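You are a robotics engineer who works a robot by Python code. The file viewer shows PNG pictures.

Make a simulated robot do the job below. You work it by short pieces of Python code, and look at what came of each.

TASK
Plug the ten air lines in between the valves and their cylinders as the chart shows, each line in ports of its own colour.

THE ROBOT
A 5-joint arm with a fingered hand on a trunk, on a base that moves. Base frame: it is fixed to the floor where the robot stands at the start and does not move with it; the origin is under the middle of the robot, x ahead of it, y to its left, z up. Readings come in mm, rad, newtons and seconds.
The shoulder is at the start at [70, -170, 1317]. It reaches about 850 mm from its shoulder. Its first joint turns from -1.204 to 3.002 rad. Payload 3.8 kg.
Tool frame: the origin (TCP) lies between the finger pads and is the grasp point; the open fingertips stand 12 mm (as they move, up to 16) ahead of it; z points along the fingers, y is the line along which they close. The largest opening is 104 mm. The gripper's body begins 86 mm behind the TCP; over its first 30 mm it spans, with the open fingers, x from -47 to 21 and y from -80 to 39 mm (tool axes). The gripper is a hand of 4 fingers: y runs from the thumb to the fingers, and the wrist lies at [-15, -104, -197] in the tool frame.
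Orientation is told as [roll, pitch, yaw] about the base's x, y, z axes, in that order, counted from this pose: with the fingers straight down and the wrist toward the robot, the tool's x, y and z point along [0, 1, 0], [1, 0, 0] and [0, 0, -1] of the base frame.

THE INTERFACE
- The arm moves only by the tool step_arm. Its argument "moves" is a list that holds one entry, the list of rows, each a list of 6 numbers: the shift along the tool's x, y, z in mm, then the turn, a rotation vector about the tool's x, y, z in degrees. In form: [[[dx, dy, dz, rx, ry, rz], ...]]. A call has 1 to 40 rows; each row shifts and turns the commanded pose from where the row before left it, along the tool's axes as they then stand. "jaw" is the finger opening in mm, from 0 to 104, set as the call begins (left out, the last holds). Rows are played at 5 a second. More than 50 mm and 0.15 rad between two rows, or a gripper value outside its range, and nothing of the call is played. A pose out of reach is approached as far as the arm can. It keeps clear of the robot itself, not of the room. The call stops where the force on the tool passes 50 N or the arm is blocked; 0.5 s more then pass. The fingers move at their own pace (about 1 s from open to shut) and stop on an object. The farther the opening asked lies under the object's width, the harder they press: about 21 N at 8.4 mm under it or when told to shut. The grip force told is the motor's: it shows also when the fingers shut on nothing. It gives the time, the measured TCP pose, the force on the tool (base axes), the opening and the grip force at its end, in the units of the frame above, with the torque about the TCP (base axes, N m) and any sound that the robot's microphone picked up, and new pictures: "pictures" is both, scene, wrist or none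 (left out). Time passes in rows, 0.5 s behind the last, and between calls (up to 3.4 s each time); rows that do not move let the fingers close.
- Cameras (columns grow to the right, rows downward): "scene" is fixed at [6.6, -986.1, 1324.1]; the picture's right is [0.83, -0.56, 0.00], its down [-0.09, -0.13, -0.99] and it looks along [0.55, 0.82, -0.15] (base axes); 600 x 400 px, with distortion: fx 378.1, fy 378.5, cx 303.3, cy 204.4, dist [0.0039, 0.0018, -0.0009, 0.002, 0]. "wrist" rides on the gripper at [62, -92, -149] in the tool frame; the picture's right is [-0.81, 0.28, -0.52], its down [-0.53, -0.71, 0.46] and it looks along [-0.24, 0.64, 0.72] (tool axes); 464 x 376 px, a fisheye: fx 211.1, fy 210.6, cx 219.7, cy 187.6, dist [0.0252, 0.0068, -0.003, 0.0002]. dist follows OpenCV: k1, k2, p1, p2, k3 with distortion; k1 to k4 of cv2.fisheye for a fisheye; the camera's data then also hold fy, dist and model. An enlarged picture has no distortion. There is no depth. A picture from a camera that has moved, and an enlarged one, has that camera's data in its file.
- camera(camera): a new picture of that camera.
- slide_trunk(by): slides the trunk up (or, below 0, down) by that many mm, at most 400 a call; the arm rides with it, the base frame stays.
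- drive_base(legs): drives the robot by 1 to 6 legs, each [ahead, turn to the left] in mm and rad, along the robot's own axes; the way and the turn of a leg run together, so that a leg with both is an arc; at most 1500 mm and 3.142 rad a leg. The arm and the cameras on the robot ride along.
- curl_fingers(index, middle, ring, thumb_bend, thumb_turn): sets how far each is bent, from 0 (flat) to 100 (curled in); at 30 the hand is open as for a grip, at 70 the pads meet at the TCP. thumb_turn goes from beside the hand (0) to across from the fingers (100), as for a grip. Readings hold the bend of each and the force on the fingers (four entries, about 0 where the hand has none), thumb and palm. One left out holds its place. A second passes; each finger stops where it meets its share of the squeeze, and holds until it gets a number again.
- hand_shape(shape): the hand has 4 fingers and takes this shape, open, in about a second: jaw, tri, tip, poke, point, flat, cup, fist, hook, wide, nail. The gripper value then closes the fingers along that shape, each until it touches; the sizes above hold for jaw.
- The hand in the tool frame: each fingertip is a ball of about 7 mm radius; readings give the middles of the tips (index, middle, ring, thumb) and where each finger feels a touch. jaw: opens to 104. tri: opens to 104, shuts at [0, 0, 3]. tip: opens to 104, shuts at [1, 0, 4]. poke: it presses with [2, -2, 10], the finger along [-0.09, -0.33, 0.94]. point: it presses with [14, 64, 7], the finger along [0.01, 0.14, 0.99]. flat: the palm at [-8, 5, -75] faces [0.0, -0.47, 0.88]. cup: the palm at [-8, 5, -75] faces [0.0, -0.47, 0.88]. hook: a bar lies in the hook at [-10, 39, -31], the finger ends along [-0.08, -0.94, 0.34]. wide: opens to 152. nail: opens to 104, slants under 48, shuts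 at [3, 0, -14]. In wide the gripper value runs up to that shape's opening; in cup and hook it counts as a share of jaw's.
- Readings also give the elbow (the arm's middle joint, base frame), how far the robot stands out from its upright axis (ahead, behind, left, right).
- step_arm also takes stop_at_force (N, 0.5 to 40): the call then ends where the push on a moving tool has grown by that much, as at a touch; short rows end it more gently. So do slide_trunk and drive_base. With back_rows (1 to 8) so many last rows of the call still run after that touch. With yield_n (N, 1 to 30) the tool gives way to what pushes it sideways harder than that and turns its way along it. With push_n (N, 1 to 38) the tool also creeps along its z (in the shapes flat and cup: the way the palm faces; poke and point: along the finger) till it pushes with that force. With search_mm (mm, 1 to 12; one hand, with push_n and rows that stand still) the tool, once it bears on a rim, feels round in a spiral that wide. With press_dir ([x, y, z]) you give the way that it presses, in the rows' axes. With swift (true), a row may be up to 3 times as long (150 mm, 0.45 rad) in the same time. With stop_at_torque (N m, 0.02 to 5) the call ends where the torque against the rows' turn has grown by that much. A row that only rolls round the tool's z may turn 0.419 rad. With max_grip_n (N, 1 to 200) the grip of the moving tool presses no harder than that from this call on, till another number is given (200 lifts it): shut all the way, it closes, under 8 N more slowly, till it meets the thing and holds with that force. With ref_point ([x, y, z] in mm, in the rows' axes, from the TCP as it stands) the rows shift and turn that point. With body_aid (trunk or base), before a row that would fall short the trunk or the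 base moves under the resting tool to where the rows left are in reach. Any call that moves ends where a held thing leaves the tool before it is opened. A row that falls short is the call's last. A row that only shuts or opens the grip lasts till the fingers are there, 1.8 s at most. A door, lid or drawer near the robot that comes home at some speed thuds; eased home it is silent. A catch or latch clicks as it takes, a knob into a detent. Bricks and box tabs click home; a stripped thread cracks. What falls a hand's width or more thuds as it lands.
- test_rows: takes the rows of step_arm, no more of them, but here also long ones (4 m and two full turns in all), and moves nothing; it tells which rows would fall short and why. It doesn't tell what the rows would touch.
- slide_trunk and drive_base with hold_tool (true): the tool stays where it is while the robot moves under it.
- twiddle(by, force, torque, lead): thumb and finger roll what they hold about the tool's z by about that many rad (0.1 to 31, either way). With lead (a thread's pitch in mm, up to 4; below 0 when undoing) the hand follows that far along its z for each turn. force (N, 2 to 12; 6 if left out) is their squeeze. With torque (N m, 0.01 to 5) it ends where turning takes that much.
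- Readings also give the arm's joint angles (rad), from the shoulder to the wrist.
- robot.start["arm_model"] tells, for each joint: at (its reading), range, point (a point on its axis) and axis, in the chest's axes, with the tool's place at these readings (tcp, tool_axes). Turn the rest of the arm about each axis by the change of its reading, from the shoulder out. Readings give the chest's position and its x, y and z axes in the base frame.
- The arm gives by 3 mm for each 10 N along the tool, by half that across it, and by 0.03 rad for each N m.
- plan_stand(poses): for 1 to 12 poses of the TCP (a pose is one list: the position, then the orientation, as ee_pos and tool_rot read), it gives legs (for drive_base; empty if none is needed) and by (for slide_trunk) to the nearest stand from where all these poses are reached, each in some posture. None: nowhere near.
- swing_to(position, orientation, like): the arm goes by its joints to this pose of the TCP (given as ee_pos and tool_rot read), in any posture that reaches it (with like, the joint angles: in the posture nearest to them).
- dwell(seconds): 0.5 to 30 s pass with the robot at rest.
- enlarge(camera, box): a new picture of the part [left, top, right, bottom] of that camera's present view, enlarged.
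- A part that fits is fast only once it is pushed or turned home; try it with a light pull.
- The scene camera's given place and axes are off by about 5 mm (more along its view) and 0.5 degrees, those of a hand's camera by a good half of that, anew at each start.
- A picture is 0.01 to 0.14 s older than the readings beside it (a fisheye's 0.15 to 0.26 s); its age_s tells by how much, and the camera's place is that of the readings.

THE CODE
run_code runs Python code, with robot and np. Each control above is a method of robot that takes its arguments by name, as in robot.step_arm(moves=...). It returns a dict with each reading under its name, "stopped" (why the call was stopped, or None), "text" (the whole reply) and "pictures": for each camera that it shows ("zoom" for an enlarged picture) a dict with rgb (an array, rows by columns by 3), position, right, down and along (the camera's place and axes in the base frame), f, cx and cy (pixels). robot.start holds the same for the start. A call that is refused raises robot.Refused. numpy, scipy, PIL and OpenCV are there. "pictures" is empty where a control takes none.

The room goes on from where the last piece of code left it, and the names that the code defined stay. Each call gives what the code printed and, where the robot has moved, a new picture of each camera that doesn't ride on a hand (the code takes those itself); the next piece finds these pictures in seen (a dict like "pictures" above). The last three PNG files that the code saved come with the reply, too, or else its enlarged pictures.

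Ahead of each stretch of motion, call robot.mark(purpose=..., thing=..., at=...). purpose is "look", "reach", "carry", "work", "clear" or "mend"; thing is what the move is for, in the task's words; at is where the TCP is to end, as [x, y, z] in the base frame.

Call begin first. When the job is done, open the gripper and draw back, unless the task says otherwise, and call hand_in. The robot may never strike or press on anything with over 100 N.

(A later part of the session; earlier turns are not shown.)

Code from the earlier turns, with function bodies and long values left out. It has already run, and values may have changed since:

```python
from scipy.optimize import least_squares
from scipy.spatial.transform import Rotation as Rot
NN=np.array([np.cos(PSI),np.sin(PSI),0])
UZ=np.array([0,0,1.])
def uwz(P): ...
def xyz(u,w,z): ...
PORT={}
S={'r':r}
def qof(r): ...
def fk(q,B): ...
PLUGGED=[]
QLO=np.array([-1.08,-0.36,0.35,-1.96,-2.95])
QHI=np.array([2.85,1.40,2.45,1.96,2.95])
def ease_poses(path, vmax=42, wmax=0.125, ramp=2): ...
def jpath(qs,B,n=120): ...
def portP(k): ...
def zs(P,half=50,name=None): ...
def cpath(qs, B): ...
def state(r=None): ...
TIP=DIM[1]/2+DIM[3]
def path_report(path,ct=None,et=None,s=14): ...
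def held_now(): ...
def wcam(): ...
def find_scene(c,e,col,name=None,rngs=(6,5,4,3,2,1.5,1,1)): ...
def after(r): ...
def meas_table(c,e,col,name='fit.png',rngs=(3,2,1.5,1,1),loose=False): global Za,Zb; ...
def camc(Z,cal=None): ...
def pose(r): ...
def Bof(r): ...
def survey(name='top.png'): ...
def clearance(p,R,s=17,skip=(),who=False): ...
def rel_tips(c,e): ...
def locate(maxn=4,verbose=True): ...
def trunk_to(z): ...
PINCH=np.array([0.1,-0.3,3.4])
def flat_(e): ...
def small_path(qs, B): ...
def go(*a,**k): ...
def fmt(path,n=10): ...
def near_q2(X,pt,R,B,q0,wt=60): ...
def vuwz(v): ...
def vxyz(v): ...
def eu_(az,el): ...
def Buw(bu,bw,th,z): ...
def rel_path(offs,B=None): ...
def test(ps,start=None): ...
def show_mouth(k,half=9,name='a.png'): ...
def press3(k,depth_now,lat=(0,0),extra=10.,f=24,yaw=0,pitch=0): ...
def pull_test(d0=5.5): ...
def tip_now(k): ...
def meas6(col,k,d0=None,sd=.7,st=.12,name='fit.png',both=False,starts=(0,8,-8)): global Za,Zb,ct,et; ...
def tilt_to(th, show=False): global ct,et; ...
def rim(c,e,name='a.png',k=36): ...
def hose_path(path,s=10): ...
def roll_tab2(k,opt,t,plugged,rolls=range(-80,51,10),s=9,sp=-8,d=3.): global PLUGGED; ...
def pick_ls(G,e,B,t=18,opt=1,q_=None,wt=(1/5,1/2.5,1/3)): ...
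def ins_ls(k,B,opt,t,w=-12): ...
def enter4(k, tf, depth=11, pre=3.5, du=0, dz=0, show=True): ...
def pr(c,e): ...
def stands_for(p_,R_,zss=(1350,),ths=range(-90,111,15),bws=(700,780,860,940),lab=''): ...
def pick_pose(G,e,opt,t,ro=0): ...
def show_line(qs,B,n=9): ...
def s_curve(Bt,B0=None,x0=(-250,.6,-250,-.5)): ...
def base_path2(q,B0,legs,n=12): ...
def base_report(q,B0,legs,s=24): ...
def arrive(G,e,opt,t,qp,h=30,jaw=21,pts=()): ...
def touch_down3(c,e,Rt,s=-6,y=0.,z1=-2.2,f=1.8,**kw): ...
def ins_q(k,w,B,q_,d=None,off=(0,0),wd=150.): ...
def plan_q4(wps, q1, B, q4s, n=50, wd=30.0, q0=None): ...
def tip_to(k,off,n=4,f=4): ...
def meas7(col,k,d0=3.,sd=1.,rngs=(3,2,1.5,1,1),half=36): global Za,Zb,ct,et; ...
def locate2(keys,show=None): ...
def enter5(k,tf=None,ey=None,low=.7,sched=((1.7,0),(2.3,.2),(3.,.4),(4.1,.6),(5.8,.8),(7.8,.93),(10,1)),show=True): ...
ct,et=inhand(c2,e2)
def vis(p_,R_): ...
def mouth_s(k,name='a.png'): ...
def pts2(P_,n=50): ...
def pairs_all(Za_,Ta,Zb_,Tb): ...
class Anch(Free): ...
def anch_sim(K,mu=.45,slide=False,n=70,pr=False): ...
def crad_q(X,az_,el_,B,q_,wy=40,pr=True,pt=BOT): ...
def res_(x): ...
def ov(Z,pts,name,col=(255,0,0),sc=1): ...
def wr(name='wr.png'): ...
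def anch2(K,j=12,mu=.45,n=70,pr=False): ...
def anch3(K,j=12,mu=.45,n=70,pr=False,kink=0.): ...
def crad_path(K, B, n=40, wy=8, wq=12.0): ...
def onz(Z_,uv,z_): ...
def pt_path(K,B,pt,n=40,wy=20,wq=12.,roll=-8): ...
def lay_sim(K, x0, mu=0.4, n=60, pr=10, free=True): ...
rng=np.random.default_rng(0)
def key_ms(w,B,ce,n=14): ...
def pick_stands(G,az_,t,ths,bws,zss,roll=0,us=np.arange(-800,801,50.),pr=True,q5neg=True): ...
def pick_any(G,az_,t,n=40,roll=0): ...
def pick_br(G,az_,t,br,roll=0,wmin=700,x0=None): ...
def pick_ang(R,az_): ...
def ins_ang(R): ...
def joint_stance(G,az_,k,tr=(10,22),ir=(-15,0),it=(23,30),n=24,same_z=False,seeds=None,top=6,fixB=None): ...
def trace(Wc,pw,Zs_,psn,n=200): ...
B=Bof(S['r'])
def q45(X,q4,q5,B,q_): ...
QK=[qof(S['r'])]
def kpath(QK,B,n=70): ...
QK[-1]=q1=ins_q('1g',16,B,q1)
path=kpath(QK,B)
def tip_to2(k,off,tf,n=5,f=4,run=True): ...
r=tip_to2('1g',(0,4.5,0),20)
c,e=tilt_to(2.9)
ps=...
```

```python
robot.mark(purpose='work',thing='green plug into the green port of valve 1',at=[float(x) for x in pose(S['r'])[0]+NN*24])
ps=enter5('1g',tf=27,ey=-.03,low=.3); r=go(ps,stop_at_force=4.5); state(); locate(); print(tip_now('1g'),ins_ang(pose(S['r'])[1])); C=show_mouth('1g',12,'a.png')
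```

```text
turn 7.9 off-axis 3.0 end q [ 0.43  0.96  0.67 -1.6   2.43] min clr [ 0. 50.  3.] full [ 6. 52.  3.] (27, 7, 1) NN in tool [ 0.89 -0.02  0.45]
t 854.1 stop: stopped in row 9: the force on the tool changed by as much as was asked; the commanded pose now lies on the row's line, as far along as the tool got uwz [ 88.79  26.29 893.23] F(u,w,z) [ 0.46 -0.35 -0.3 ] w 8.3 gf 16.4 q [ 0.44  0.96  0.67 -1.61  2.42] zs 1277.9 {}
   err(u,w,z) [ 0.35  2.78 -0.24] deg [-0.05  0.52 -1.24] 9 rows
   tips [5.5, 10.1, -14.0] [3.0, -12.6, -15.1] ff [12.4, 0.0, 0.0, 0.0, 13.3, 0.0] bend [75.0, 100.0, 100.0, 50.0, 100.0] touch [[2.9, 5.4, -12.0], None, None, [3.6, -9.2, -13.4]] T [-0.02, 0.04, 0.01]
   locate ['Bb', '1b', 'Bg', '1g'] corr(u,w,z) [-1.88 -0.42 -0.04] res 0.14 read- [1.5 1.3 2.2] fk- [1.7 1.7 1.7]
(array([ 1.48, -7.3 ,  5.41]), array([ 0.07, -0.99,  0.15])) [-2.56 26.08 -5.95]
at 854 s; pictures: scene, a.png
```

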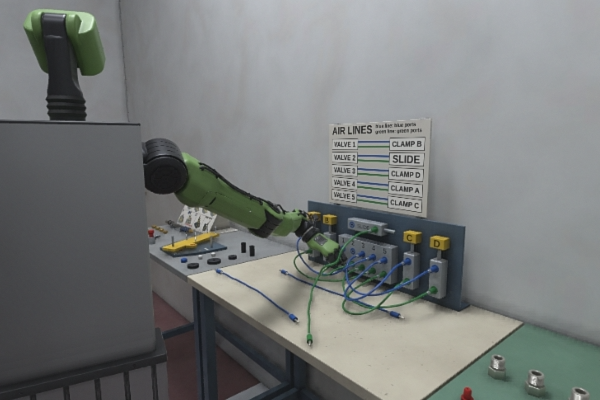

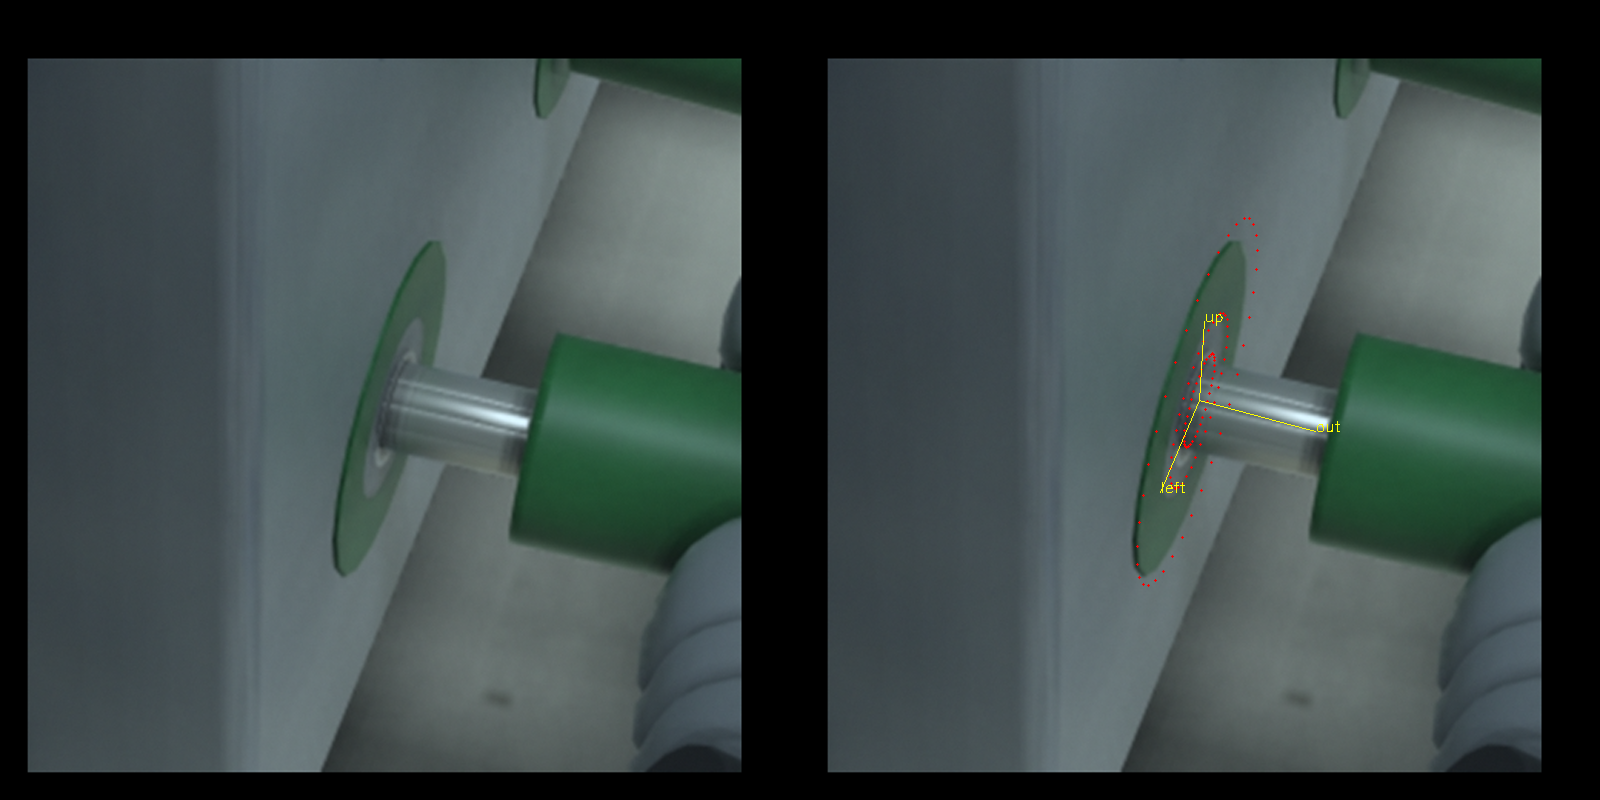

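```python
r=press3('1g',8,(0,0),extra=9,pitch=1.5); C=show_mouth('1g',12,'a.png')
if r.get('heard')=='snap': r=pull_test(); C=show_mouth('1g',12,'c.png')
```

```text
end q [ 0.48  0.97  0.59 -1.5   2.41] clr [ 6. 53.  1.] (27, 7, 1) hand tilt 27.8
t 855.8 stop: None uwz [ 90.67   8.32 893.92] F(u,w,z) [ 0.24 10.44 -0.1 ] w 9.3 gf 21.1 q [ 0.46  0.97  0.61 -1.51  2.43] zs 1278.0 {'heard': 'snap'}
   err(u,w,z) [2.84 2.2  0.74] deg [-0.17 -0.63  0.06] 6 rows
   tips [3.1, 10.7, -13.6] [-0.1, -12.6, -15.8] ff [20.3, 0.1, 0.0, 0.0, 20.1, 0.0] bend [75.0, 100.0, 100.0, 50.0, 100.0] touch [[4.1, 5.7, -11.1], None, None, [1.3, -8.4, -14.6]] T [-0.02, -0.15, 0.03]
snap
t 856.9 stop: None uwz [ 89.84  13.64 893.21] F(u,w,z) [ 2.95 -7.97  0.1 ] w 8.1 gf 21.5 q [ 0.43  0.96  0.67 -1.56  2.44] zs 1278.9 {}
   err(u,w,z) [-0.44 -5.44 -0.71] deg [0.11 0.14 0.38] 3 rows
   tips [4.0, 8.6, -14.4] [4.7, -12.6, -15.4] ff [17.4, 0.0, 0.0, 0.1, 20.0, 0.0] bend [75.0, 100.0, 100.0, 50.0, 100.0] touch [[4.0, 5.3, -12.3], None, None, [5.2, -9.2, -13.1]] T [-0.09, 0.1, 0.07]
   locate ['Bb', 'Bg'] corr(u,w,z) [-1.07 -0.08  1.1 ] res 0.08 read- [2.4 1.6 0.6] fk- [1.9 2.3 2.7]
at 857 s; pictures: scene, a.png, c.png
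```

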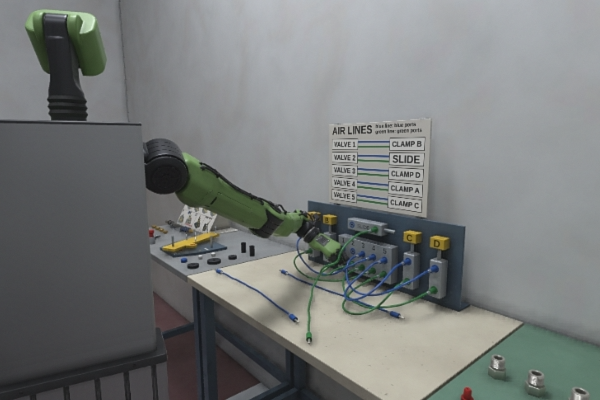

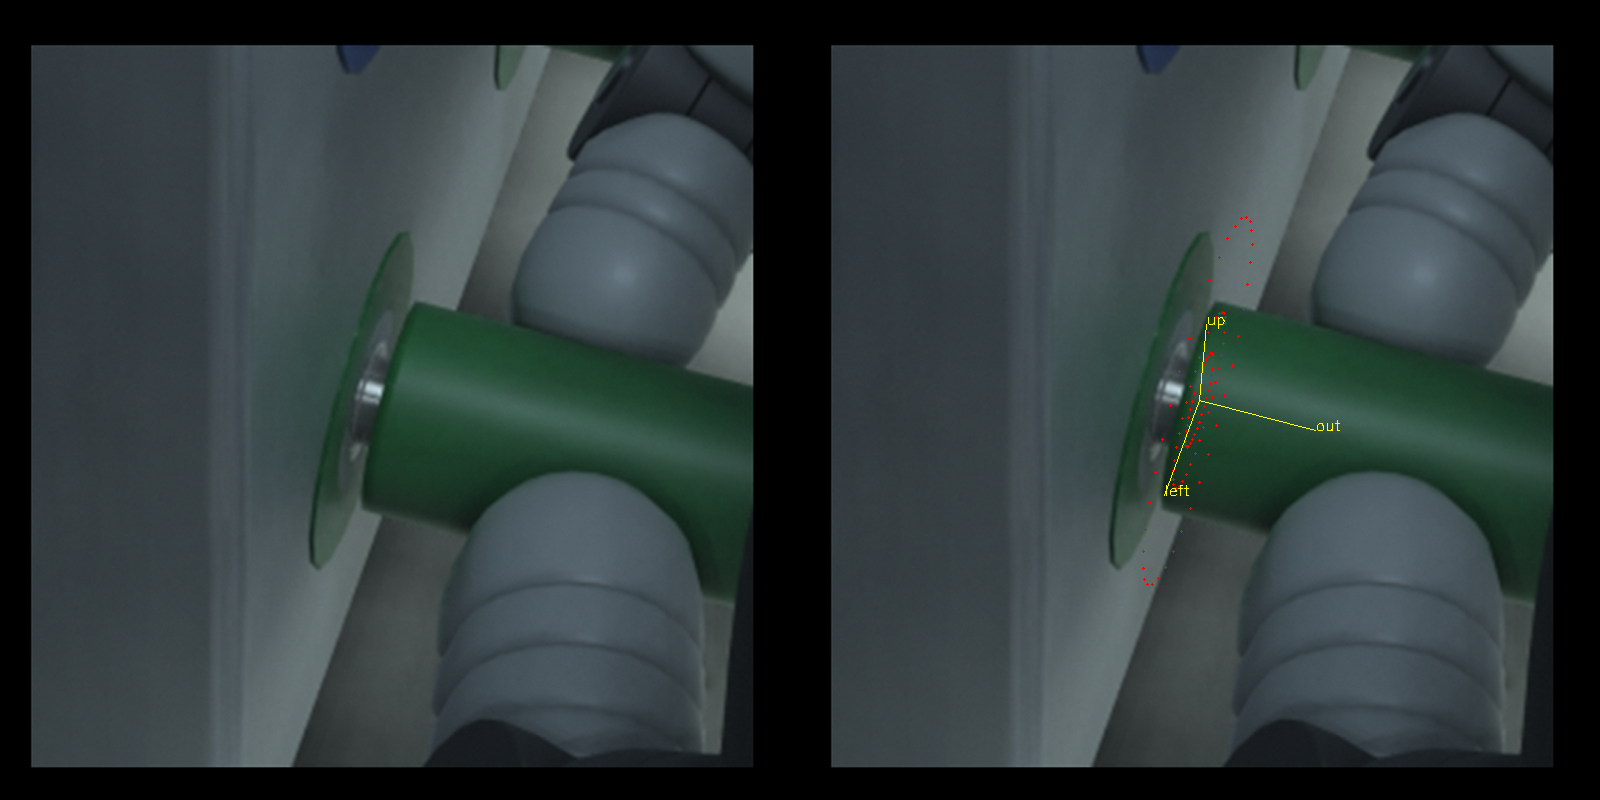

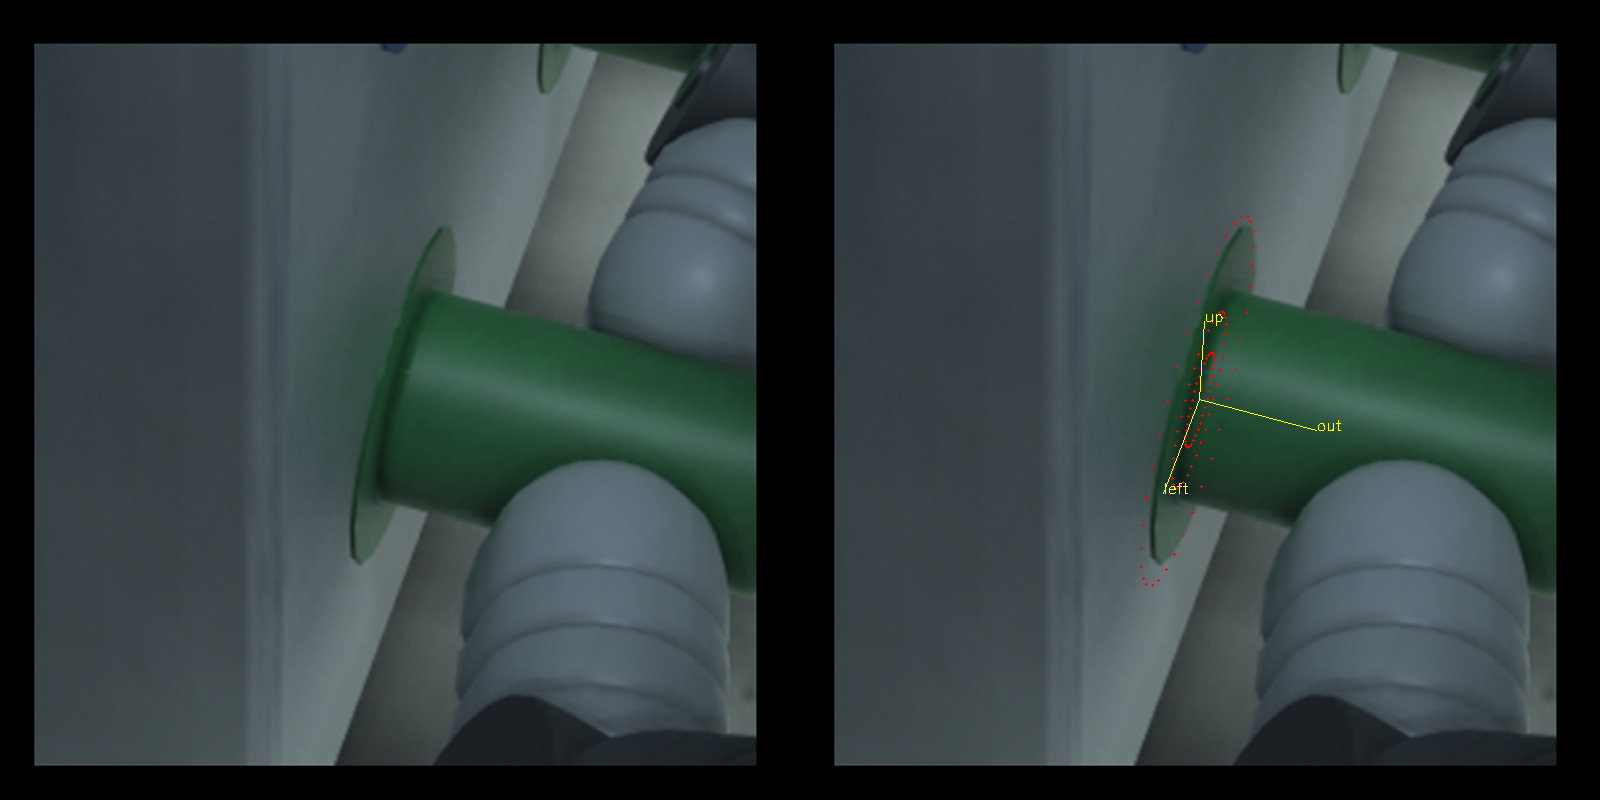

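```python
PLUGGED.append('1g'); Zs=survey()
Z=zs(xyz(-160,370,856),30,'b.png')
```

```text
at 857 s; pictures: top.png, b.png
```

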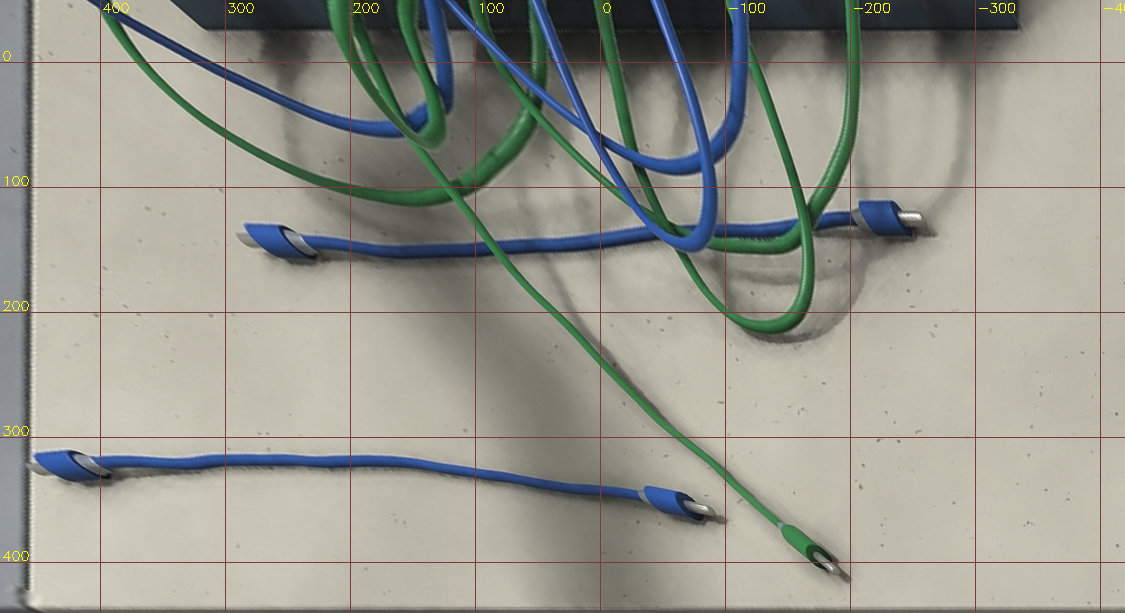

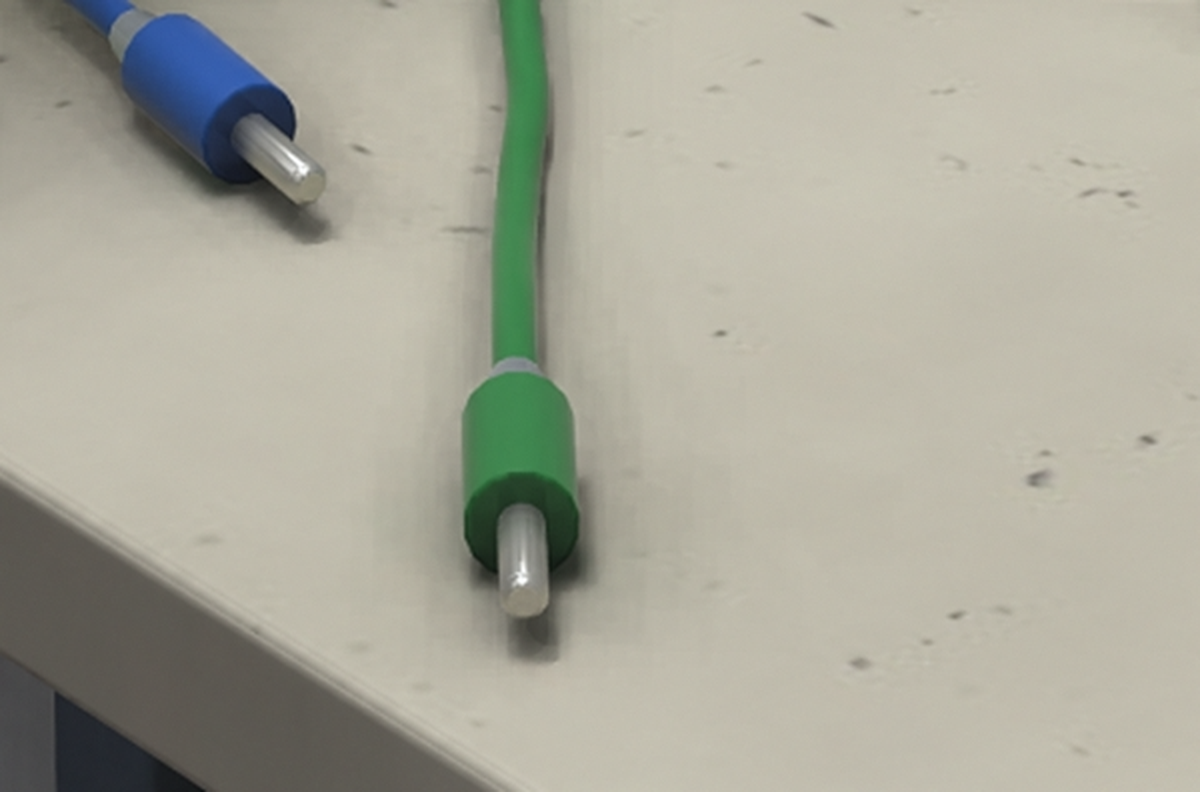

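```python
sb=Z['rgb'].shape[1]/1200
c=xyz(*onz(Z,np.array([519,475])*sb,856.1)); e=vxyz(eu_(140,0)); c,e,_=find_scene(c,e,'g'); cL,eL=c,e; azL=np.degrees(np.arctan2(*vuwz(e)[1::-1])); print(azL); G=c+UZ-6*e
x,a=pick_br(G,azL,13,-1); print(np.round(x,2),a)
for t_ in (12,15,20): roll_tab2('Bg',1,t_,[],rolls=range(10,81,10))
def joint2(G,az_,k,qs0,qi0,b0,tr=(10,20),ir=(20,45),it=(13,25),n=10,top=5,wmin=700,q4lo=-1.92):
    lo5=QLO+.03; lo5[1]=-.12; lo5[3]=q4lo; lo5[2]=.45; hi5=QHI-.05; lo=np.r_[lo5,lo5,-700,wmin,-60,1150,1150]; hi=np.r_[hi5,hi5,700,1100,200,1480,1480]; P=xyz(PORT[k][0],-12,PORT[k][1]); out=[]
    band=lambda v,r: v-np.clip(v,*r)
    def res(x):
        p,R=fk(x[:5],Buw(*x[10:14])); a=pick_ang(R,az_); p2,R2=fk(x[5:10],Buw(*x[10:13],x[14])); b=ins_ang(R2)
        return np.r_[p+R@PINCH-G,a[0]*.4,band(a[1],tr)*.5,a[2],p2+R2@PINCH+NN*37-P,b[0],band(b[1],it),band(b[2],ir),[max(0,350-np.hypot(x[10]-a_,x[11]-385)) for a_ in (428,500,-434,-500)],(x[13]-x[14])*.004]
    for i in range(n):
        x0=np.r_[qs0,qi0,b0,b0[-1]]+(i>0)*np.r_[rng.normal(0,.15,10),rng.normal(0,60),rng.normal(0,20),rng.normal(0,15),rng.normal(0,40),rng.normal(-60,80)]
        s_=least_squares(res,np.clip(x0,lo+.001,hi-.001),bounds=(lo,hi),x_scale=[.01]*10+[5,5,1,5,5],max_nfev=150); out.append((np.sqrt(2*s_.cost),s_.x))
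    out.sort(key=lambda x:x[0])
    for c_,x in out[:top]: print(round(c_,1),np.round(x[10:]),'pick',np.round(x[:5],2),np.round(pick_ang(fk(x[:5],Buw(*x[10:14]))[1],az_)),'ins',np.round(x[5:10],2),np.round(ins_ang(fk(x[5:10],Buw(*x[10:13],x[14]))[1])))
    return out
o_=joint2(G,azL,'Bg',x[:5],[.7,.1,.9,-1.3,1.7],x[5:])
```

```text
fit c [ 500.6  -274.02  856.07] uwz [-166.42  388.24  856.07] e(u,w,z) [-0.759, 0.639, 0.125] n [63] med 0.04 sd [0.36 0.53 0.3  0.13 0.34]
139.9349672050724
[   0.45   -0.12    0.8    -1.93   -2.6    74.95  711.06  -12.51 1435.76] [0. 0. 0.]
Bg A 12 [] 10:-4(27)/30(3) 20:7(27)/25(3) 30:7(27)/23(4) 40:7(27)/16(4) 50:7(27)/9(5) 60:2(27)/-2(5) 70:-26(27)/-5(5) 80:-26(27)/-7(23)T12
Bg A 15 [] 10:-2(27)/30(3) 20:11(27)/25(3) 30:12(27)/23(4) 40:10(27)/16(4) 50:12(1)/9(5) 60:1(27)/-2(5) 70:-22(27)/-5(5) 80:-22(27)/-5(23)T12
Bg A 20 [] 10:2(27)/30(3) 20:13(6)/25(3) 30:13(6)/23(4) 40:13(1)/16(4) 50:12(1)/10(5) 60:3(27)/-1(5) 70:-9(27)/-3(5) 80:-9(27)/-1(23)T12
3.3 [ 336.  723.   -2. 1348. 1361.] pick [ 0.74  0.4   0.45 -1.92 -2.92] [ 6. 24. -1.] ins [ 0.92 -0.12  0.45 -1.03  1.79] [ 0. 25. 43.]
3.3 [ 336.  723.   -2. 1348. 1361.] pick [ 0.74  0.4   0.45 -1.92 -2.92] [ 6. 24. -1.] ins [ 0.92 -0.12  0.45 -1.03  1.79] [ 0. 25. 43.]
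3.3 [ 336.  723.   -2. 1348. 1361.] pick [ 0.74  0.4   0.45 -1.92 -2.92] [ 6. 24. -1.] ins [ 0.92 -0.12  0.45 -1.03  1.79] [ 0. 25. 43.]
3.3 [ 336.  723.   -2. 1348. 1361.] pick [ 0.74  0.4   0.45 -1.92 -2.92] [ 6. 24. -1.] ins [ 0.92 -0.12  0.45 -1.03  1.79] [ 0. 25. 43.]
3.3 [ 336.  723.   -2. 1348. 1361.] pick [ 0.74  0.4   0.45 -1.92 -2.92] [ 6. 24. -1.] ins [ 0.92 -0.12  0.45 -1.03  1.79] [ 0. 25. 43.]
at 857 s; pictures: 2496_zoom.png
```

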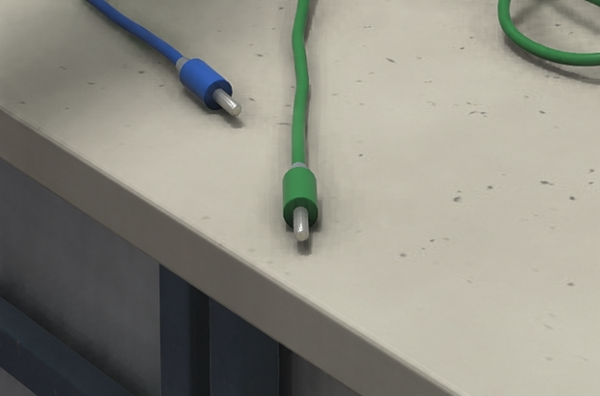

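```python
def pick_marg(G,az_,x0,bu=None,tr=(10,20),wmin=702):
    lo=np.r_[QLO+.02,-700,wmin,-60,1150]; lo[1]=-.125; hi=np.r_[QHI-.02,700,1100,200,1480]; band=lambda v,r: v-np.clip(v,*r)
    def res(x):
        p,R=fk(x[:5],Buw(*x[5:])); a=pick_ang(R,az_); m=[x[3]+1.96,x[1]+.15,x[2]-.35,2.95-abs(x[4])]
        return np.r_[p+R@PINCH-G,a[0]*.6,band(a[1],tr)*.5,a[2]*1.5,[25*max(0,.15-v) for v in m],[max(0,350-np.hypot(x[5]-a_,x[6]-385)) for a_ in (428,500,-434,-500)],0 if bu is None else (x[5]-bu)*.3]
    s_=least_squares(res,np.clip(x0,lo+.001,hi-.001),bounds=(lo,hi),x_scale=[.01]*5+[5,5,1,5],max_nfev=200); x=s_.x; print(round(np.sqrt(2*s_.cost),1),np.round(x[5:]),np.round(x[:5],2),np.round(pick_ang(fk(x[:5],Buw(*x[5:]))[1],az_),1)); return x
for bu in (0,80,160,240):
    xx=pick_marg(G,azL,x,bu)
    for th in (20,30,40,50): print('       ',th,ins_ls('Bg',Buw(xx[5],xx[6],th,xx[8]),1,15)[:1])
```

```text
3.4 [   1.  702.   -2. 1474.] [ 0.41 -0.12  0.67 -1.81 -2.39] [ 1.5 21.6 -0.2]
        20 []
        30 []
        40 []
        50 []
1.4 [  80.  702.   -6. 1465.] [ 0.49 -0.05  0.59 -1.81 -2.51] [ 0.7 20.8 -0.1]
        20 []
        30 []
        40 [(35, [0.64, 0.17, 0.65, -1.13, 2.22])]
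        50 [(27, [0.53, 0.31, 0.79, -1.27, 2.32])]
0.0 [ 160.  704.  -13. 1440.] [ 0.61 -0.    0.5  -1.81 -2.69] [ 0.  16.5 -0. ]
        20 [(41, [0.78, -0.01, 0.48, -1.05, 1.98])]
        30 [(35, [0.62, 0.14, 0.79, -1.23, 2.07])]
        40 [(28, [0.5, 0.28, 0.94, -1.35, 2.18])]
        50 [(19, [0.39, 0.42, 1.02, -1.45, 2.29])]
1.6 [ 240.  702.  -12. 1407.] [ 0.69  0.13  0.47 -1.86 -2.79] [ 0.8 18.1 -0.3]
        20 [(36, [0.64, 0.1, 0.88, -1.32, 1.92])]
        30 [(29, [0.52, 0.25, 1.05, -1.43, 2.02])]
        40 [(20, [0.4, 0.4, 1.16, -1.52, 2.13])]
        50 [(10, [0.27, 0.55, 1.2, -1.61, 2.25])]
at 857 s; pictures: none, as the robot has not moved
```

```python
B3=Buw(160,704,-13,1440); B0=Bof(S['r'])
qp,an,co=pick_ls(G,flat_(e),B3,16,1,q_=np.array([.61,0,.5,-1.81,-2.69])); print(qp,an)
R=pose(S['r'])[1]; print(np.round(vuwz(R[:,2]),2))
qs=rel_path([(3,8,16),(6,22,42)]); print(qs)
path=cpath(qs,B0); fmt(path,4); path_report(path[30:],s=19); hose_path(path,19); ps1=[pose(S['r'])]+ease_poses(path,vmax=16,wmax=.1,ramp=2); print(len(ps1),test(ps1))
B0h=np.r_[B0[:3],1440]
def qfix(X,fix,B,q_):
    fr=[i for i in range(5) if i not in fix]; q=q_.copy()
    for i,v in fix.items(): q[i]=v
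    def res(x): q2=q.copy(); q2[fr]=x; p,R=fk(q2,B); return np.r_[p+R@PINCH-xyz(*X),2*(x-q_[fr])]
    lo=QLO+.04; lo[1]=-.1; q[fr]=least_squares(res,np.clip(q_[fr],lo[fr]+.01,QHI[fr]-.05),bounds=(lo[fr],QHI[fr]-.04)).x; return q
qT=qfix((-150,360,1000),{3:-1.85,4:-1.6},B3,np.array([.3,.1,1.3,-1.85,-1.6])); print(qT,np.round(uwz(fk(qT,B3)[0])),np.round(uwz(fk(qT,B0h)[0])))
path=jpath([qs[-1],qT],B0h); fmt(path); path_report(path,s=21); hose_path(path,21)
legs=s_curve(B3,x0=(150,-.4,80,-1.2)); print(legs); base_report(qT,B0h,legs)
```

```text
[ 0.6   0.    0.53 -1.82 -2.7 ] [ 0.56 16.16 -0.08]
[-0.09 -0.48 -0.87]
[array([ 0.43,  0.96,  0.67, -1.56,  2.44]), array([ 0.4 ,  0.98,  0.75, -1.66,  2.44]), array([ 0.37,  1.  ,  0.87, -1.81,  2.45])]
    [[90, 18, 908], [92, 23, 918], [94, 28, 928], [95, 34, 939], [96, 40, 950]]
min clr wall 14 table 63 plugs 5
   hand-hose {'2gSg': (2, 1, 18, 0)}
6 every row is in reach
fingertips at the last pose, as now bent (base frame): [[819.0, 15.0, 954.0], [786.0, 31.0, 985.0], [768.0, 32.0, 983.0], [817.0, 38.0, 951.0]]
[ 0.11 -0.04  1.93 -1.85 -1.6 ] [-159.  358.  989.] [375. 552. 989.]
    [[96, 40, 1113], [153, 87, 1062], [200, 145, 1020], [237, 209, 989], [264, 274, 970], [285, 335, 959], [302, 390, 957], [318, 439, 960], [335, 483, 968], [354, 525, 982], [372, 560, 1000]]
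min clr wall 56 table 79 plugs 99
   hand-hose {}
[(119.52232230778445, -0.09609742329206576), (119.52232230778445, -1.5758599171696233)]
   base [[-2, 834, 83], [37, 824, 81], [75, 813, 79], [113, 801, 77], [146, 779, 47], [163, 743, 17], [160, 704, -13]] min w 704.0 leg dist 417.0
    [[372, 560, 1000], [402, 539, 1000], [430, 516, 1000], [459, 492, 1000], [290, 339, 1000], [67, 290, 1000], [-150, 360, 1000], [-150, 360, 1000]]
min clr wall 256 table 125 plugs 99
   hand-hose {}
at 857 s; pictures: scene
```

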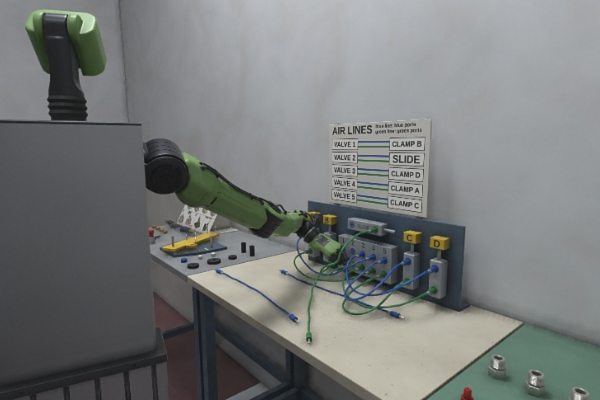

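```python
robot.mark(purpose='clear',thing='green plug in valve 1',at=[float(x) for x in ps1[-1][0]+UZ*163])
r=go(ps1,jaw=19); assert r['stopped'] is None; state()
r=trunk_to(1440); assert r['stopped'] is None; B=Bof(S['r'])
robot.mark(purpose='reach',thing='free plug of the green air line of valve 1',at=[float(x) for x in G])
path=cpath([qof(S['r']),qT],B); ps=ease_poses(path,vmax=42,wmax=.135,ramp=2); print(len(ps),test(ps)); wr(); Z=zs(xyz(90,100,920),60,'b.png')
```

```text
t 860.1 stop: None uwz [ 94.03  38.14 935.78] F(u,w,z) [ 0.1  -0.01 -0.8 ] w 19.9 gf 0.0 q [ 0.37  0.99  0.88 -1.81  2.45] zs 1279.2 {}
   err(u,w,z) [ 0.46  2.57 -0.68] deg [ 0.09 -0.19 -0.14] 6 rows
   tips [2.5, 16.9, -14.6] [2.5, -17.9, -14.7] ff [0.0, 0.1, 0.0, 0.1, 0.0, 0.0] bend [72.0, 93.0, 95.0, 50.0, 100.0] touch None T [0.01, 0.0, 0.01]
t 862.5 stop: None uwz [  94.27   36.83 1095.63] F(u,w,z) [-0.3   0.03  0.2 ] w 19.9 gf 0.1 q [ 0.37  0.99  0.88 -1.81  2.45] zs 1437.0 {}
   B [38.971, -159.658, 1.445, 1434.576]
37 every row is in reach
fingertips at the last pose, as now bent (base frame): [[257.0, 244.0, 989.0], [255.0, 249.0, 1029.0], [255.0, 263.0, 1041.0], [284.0, 238.0, 1009.0]]
at 863 s; pictures: scene, wr.png, b.png
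```

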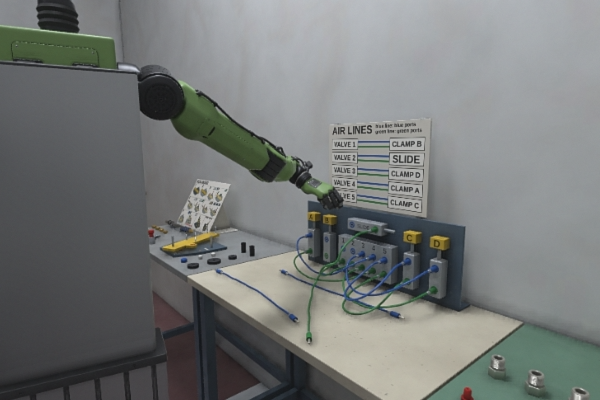

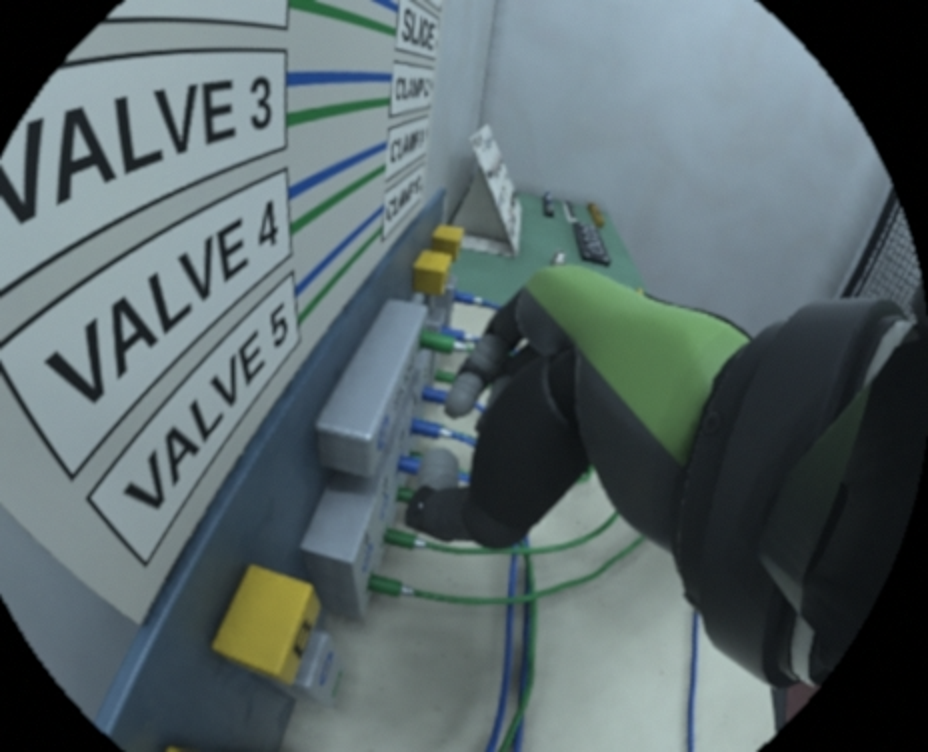

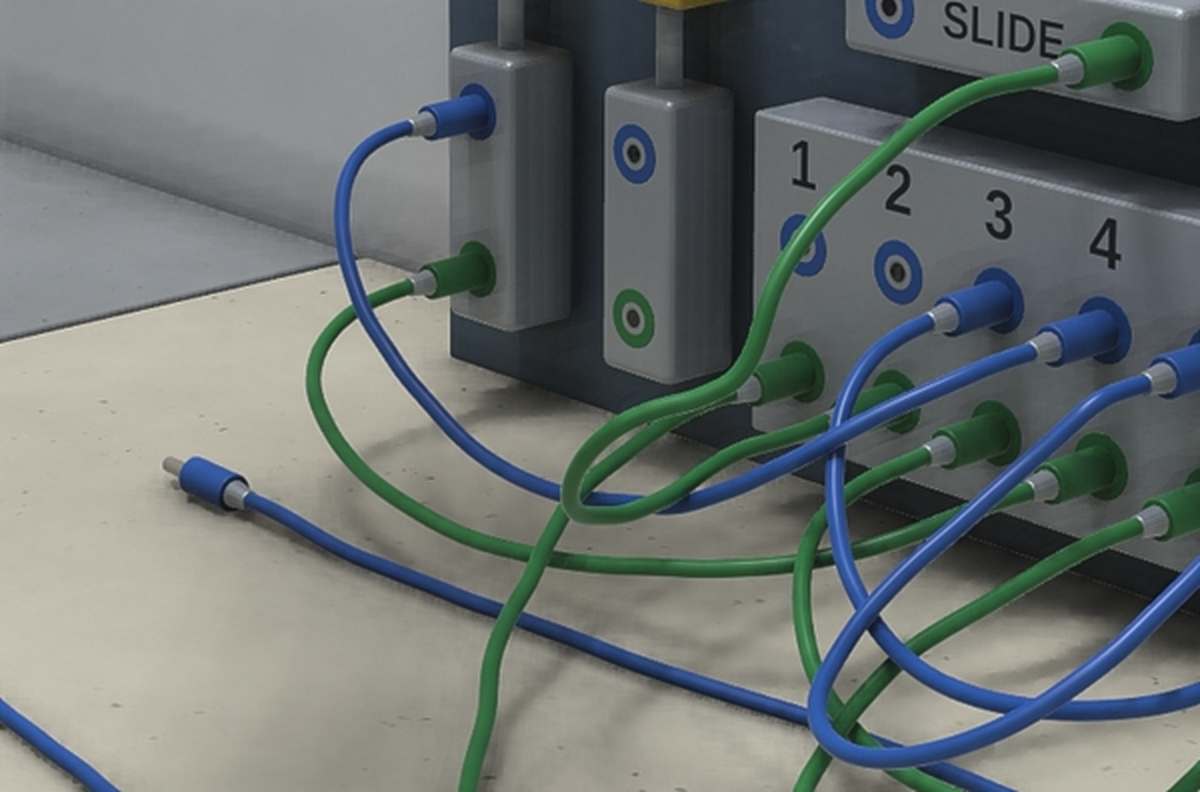

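```python
r=go(ps,jaw=21); assert r['stopped'] is None
legs=s_curve(B3,x0=(150,-.4,80,-1.2)); print(legs); r=after(robot.drive_base(legs=[list(l) for l in legs])); print(r['stopped']); locate(); B=Bof(S['r']); print(np.round(uwz(np.r_[B[:2],0])[:2]),np.degrees(B[2]),B[3])
qp,an,co=pick_ls(G,flat_(eL),B,16,1,q_=qp); print(qp,an); wr()
```

```text
t 870.6 stop: None uwz [377.   555.09 984.72] F(u,w,z) [ 0.75 -0.48  0.5 ] w 21.8 gf 0.1 q [ 0.11 -0.04  1.94 -1.86 -1.6 ] zs 1436.2 {}
   err(u,w,z) [2.73 2.57 0.91] deg [-0.14  0.15  0.11] 37 rows
[(118.75427292056492, -0.12410302266387628), (118.75427292056492, -1.5480527452382218)]
t 875.9 stop: None uwz [-163.78  362.41  985.99] F(u,w,z) [-0.99  0.11  1.1 ] w 21.8 gf 0.0 q [ 0.11 -0.04  1.94 -1.86 -1.6 ] zs 1436.6 {}
   B [153.141, 16.473, -0.246, 1435.496]
None
   locate [] corr(u,w,z) [-0.69 -0.45  0.9 ] res None read- [ 0.3 -0.1  0.7] fk- [ 0.2 -0.5  0.2]
[160. 701.] -14.116841877370252 1436.3991942728917
[ 0.59 -0.01  0.55 -1.84 -2.69] [-0.45 15.87  0.07]
at 876 s; pictures: scene, wr.png
```

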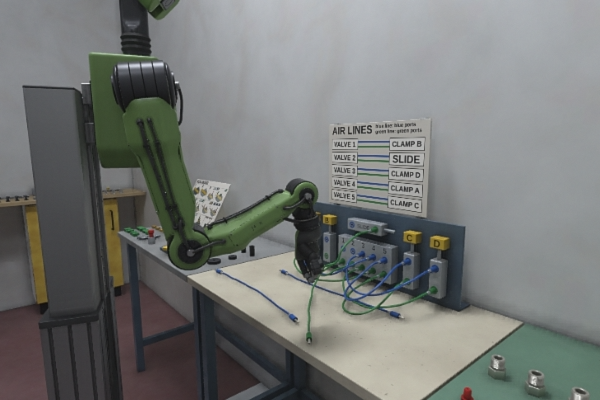

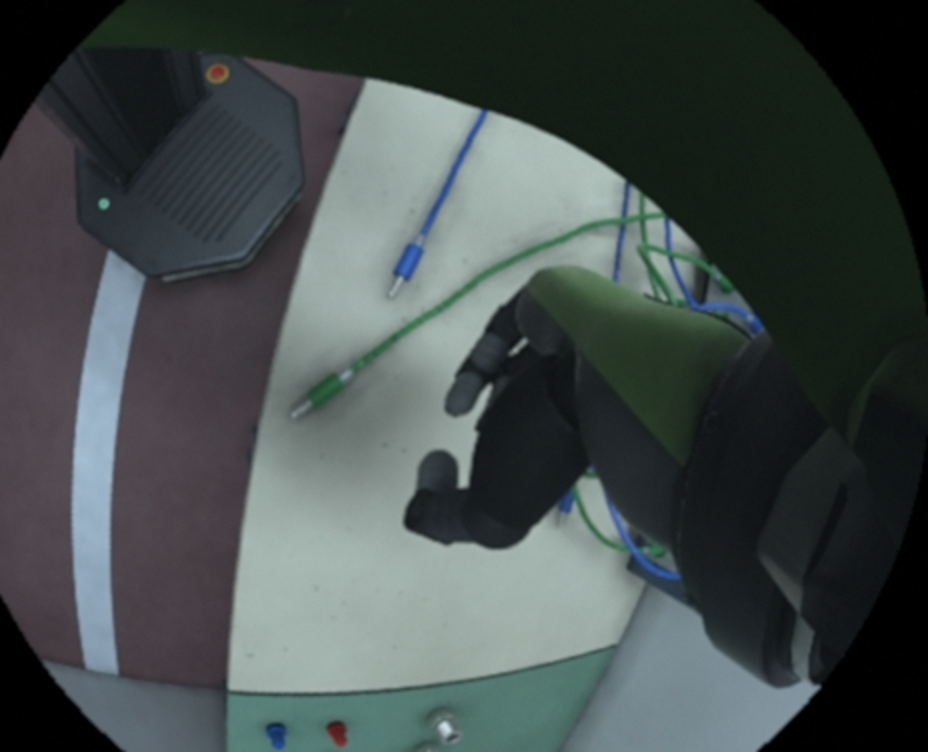

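```python
def near_qm(X,R,B,q0,wt=60,q4lo=-1.93):
    lo=QLO+.02; lo[3]=q4lo; lo[1]=-.12
    def res(q): p2,R2=fk(q,B); return np.r_[(p2+R2@PINCH-X)*5,wt*Rot.from_matrix(R2@R.T).as_rotvec()]
    return least_squares(res,np.clip(q0,lo+1e-3,QHI-.03),bounds=(lo,QHI-.02)).x
qh=near_qm(G+24*UZ,fk(qp,B)[1],B,qp); print(qh,pick_ang(fk(qh,B)[1],azL))
qm=qfix((-160,378,935),{3:-1.92,4:-2.3},B,(qh+qof(S['r']))/2); print(qm)
path=kpath([qof(S['r']),qm,qh],B); fmt(path); path_report(path,s=21); ps=ease_poses(path,vmax=30,wmax=.12,ramp=2); print(len(ps),test(ps))
```

```text
[ 0.65 -0.01  0.5  -1.93 -2.67] [-1.32 18.32  4.32]
[ 0.15 -0.03  1.66 -1.92 -2.3 ]
    [[-156, 364, 998], [-160, 365, 992], [-162, 368, 978], [-162, 371, 960], [-160, 377, 939], [-159, 381, 919], [-160, 380, 899], [-161, 377, 884], [-163, 375, 874], [-163, 377, 873], [-162, 384, 880]]
min clr wall 200 table 13 plugs 99
15 every row is in reach
fingertips at the last pose, as now bent (base frame): [[489.0, -260.0, 884.0], [522.0, -256.0, 909.0], [534.0, -243.0, 912.0], [520.0, -281.0, 882.0]]
at 876 s; pictures: scene
```

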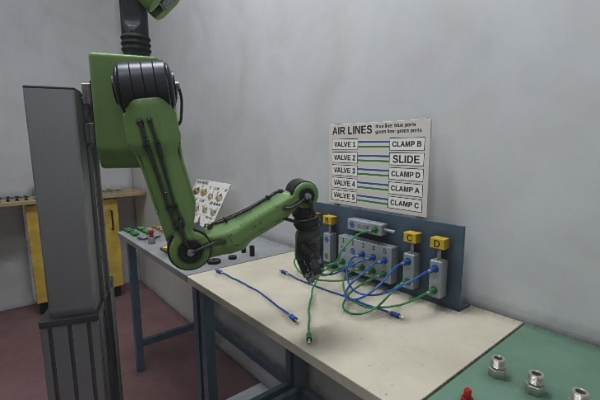

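```python
qh=near_qm(G+26*UZ,fk(qp,B)[1],B,qp,q4lo=-1.93); QK=[qof(S['r']),qm]
for q3_,q5_,z_ in ((1.3,-2.55,903),(.9,-2.65,889)):
    def res(x): p,R=fk(np.array([x[0],x[1],q3_,-1.93,q5_]),B); d=uwz(p+R@PINCH)-[*uwz(G)[:2],z_]; return d*[.3,.3,1]
    x_=least_squares(res,[.4,0]).x; QK.append(np.array([x_[0],x_[1],q3_,-1.93,q5_]))
QK.append(qh); path=kpath(QK,B); fmt(path); path_report(path,s=21); ps=ease_poses(path,vmax=30,wmax=.12,ramp=2); print(len(ps),test(ps))
```

```text
[[-156, 364, 998], [-159, 366, 988], [-160, 369, 972], [-160, 374, 952], [-160, 379, 931], [-165, 374, 914], [-171, 365, 901], [-174, 358, 890], [-173, 360, 884], [-168, 370, 882], [-162, 384, 882]]
min clr wall 198 table 25 plugs 99
16 every row is in reach
fingertips at the last pose, as now bent (base frame): [[489.0, -260.0, 885.0], [522.0, -256.0, 911.0], [535.0, -243.0, 913.0], [520.0, -281.0, 883.0]]
at 876 s; pictures: scene
```

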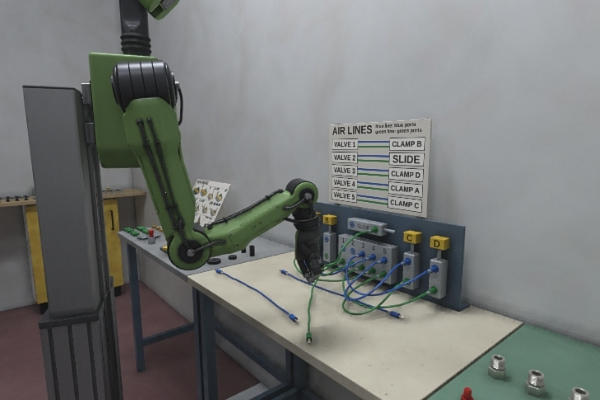

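```python
r=go(ps); print(r['stopped']); locate(); c,e=meas_table(cL,eL,'g',rngs=(6,5,4,3,2,1.5,1,1),loose=True); azL=np.degrees(np.arctan2(*vuwz(e)[1::-1])); print(rel_tips(c,e).round(1),pick_ang(pose(S['r'])[1],azL))
B=Bof(S['r']); qp,an,co=pick_ls(c+UZ-6*e,flat_(e),B,16,1,q_=qp); print(qp,an)
```

```text
t 879.5 stop: None uwz [-160.37  388.84  868.29] F(u,w,z) [-0.03 -0.3   0.5 ] w 21.8 gf 0.0 q [ 0.65 -0.01  0.5  -1.94 -2.67] zs 1436.6 {}
   err(u,w,z) [ 2.07  2.04 -0.16] deg [-0.1  -0.06 -0.04] 16 rows
None
   locate [] corr(u,w,z) [-1.4  -1.29  1.18] res None read- [ 0.1 -0.2  1. ] fk- [ 1.3 -1.1  0.1]
  fit c [ 499.1  -276.02  858.42] uwz [-168.25  389.95  858.42] e(u,w,z) [-0.771, 0.637, 0.006] n [54, 54] med 0.1 sd [0.09 0.11 0.17 0.17 0.41]
[[ -8.4 -18.6  27.1]
 [ -7.6  18.1  24.1]] [-1.93 18.66  4.81]
[ 0.58 -0.    0.59 -1.86 -2.7 ] [-0.73 15.79  0.11]
at 879 s; pictures: scene, fit.png
```

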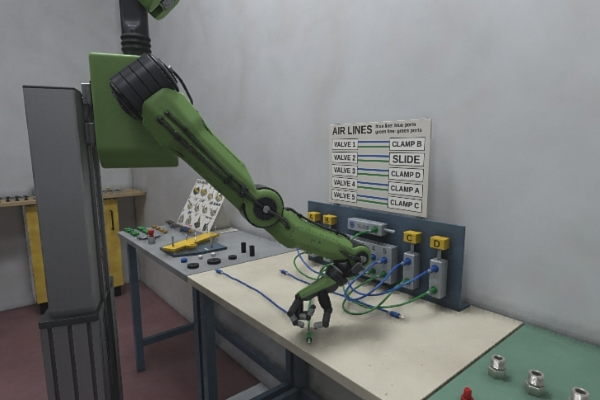

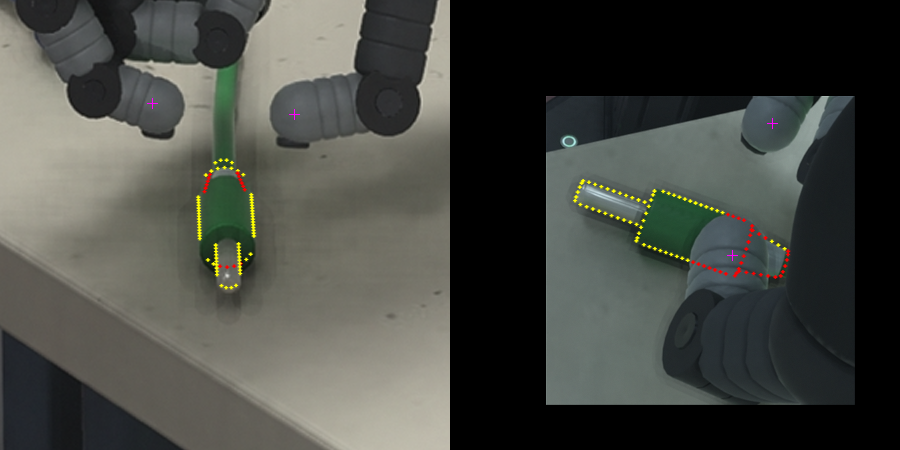

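```python
c,e=meas_table(c,e,'g'); qp,an,co=pick_ls(c+UZ-6*e,flat_(e),B,16,1,q_=qp); print(qp,an)
T=touch_down3(c,e,fk(qp,B)[1],s=-6.5); c,e=meas_table(c,e,'g',rngs=(4,3,2,1.5,1,1)); print(rel_tips(c,e).round(1),pick_ang(pose(S['r'])[1],azL))
```

```text
fit c [ 499.2  -275.9   858.45] uwz [-168.14  389.84  858.45] e(u,w,z) [-0.768, 0.64, -0.01] n [59, 55] med 0.09 sd [0.09 0.08 0.16 0.16 0.35]
[ 0.58 -0.01  0.59 -1.86 -2.7 ] [-0.57 15.84  0.09]
t 882.2 stop: stopped in row 11: the force on the tool changed by as much as was asked; the commanded pose now lies on the row's line, as far along as the tool got uwz [-161.82  388.02  841.45] F(u,w,z) [ 0.35 -0.44  0.8 ] w 21.7 gf 0.1 q [ 0.6  -0.01  0.54 -1.84 -2.69] zs 1436.6 {}
   err(u,w,z) [ 1.54  1.14 -0.97] deg [ 0.16  0.1  -0.08] 11 rows
   tips [3.3, 17.7, -14.3] [1.2, -19.1, -14.6] ff [0.1, 0.0, 0.1, 0.1, 0.7, 0.1] bend [72.0, 93.0, 95.0, 50.0, 100.0] touch [None, None, None, [-2.3, -20.2, -7.8]] T [0.02, -0.01, 0.0]
   locate [] corr(u,w,z) [-0.93 -1.84  0.81] res None read- [ 0.7 -0.4  0. ] fk- [ 1.2 -0.3  0.8]
   tips [[-7.4, -18.2, -1.5], [-9.1, 18.6, -2.0]]
  fit c [ 498.97 -276.02  856.87] uwz [-168.24  390.09  856.87] e(u,w,z) [-0.774, 0.633, 0.019] n [67, 76] med 0.1 sd [0.06 0.08 0.11 0.13 0.23]
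[[ -7.8 -18.    0.3]
 [ -9.2  18.8  -0.2]] [-0.82 15.75  0.35]
at 882 s; pictures: scene, fit.png
```

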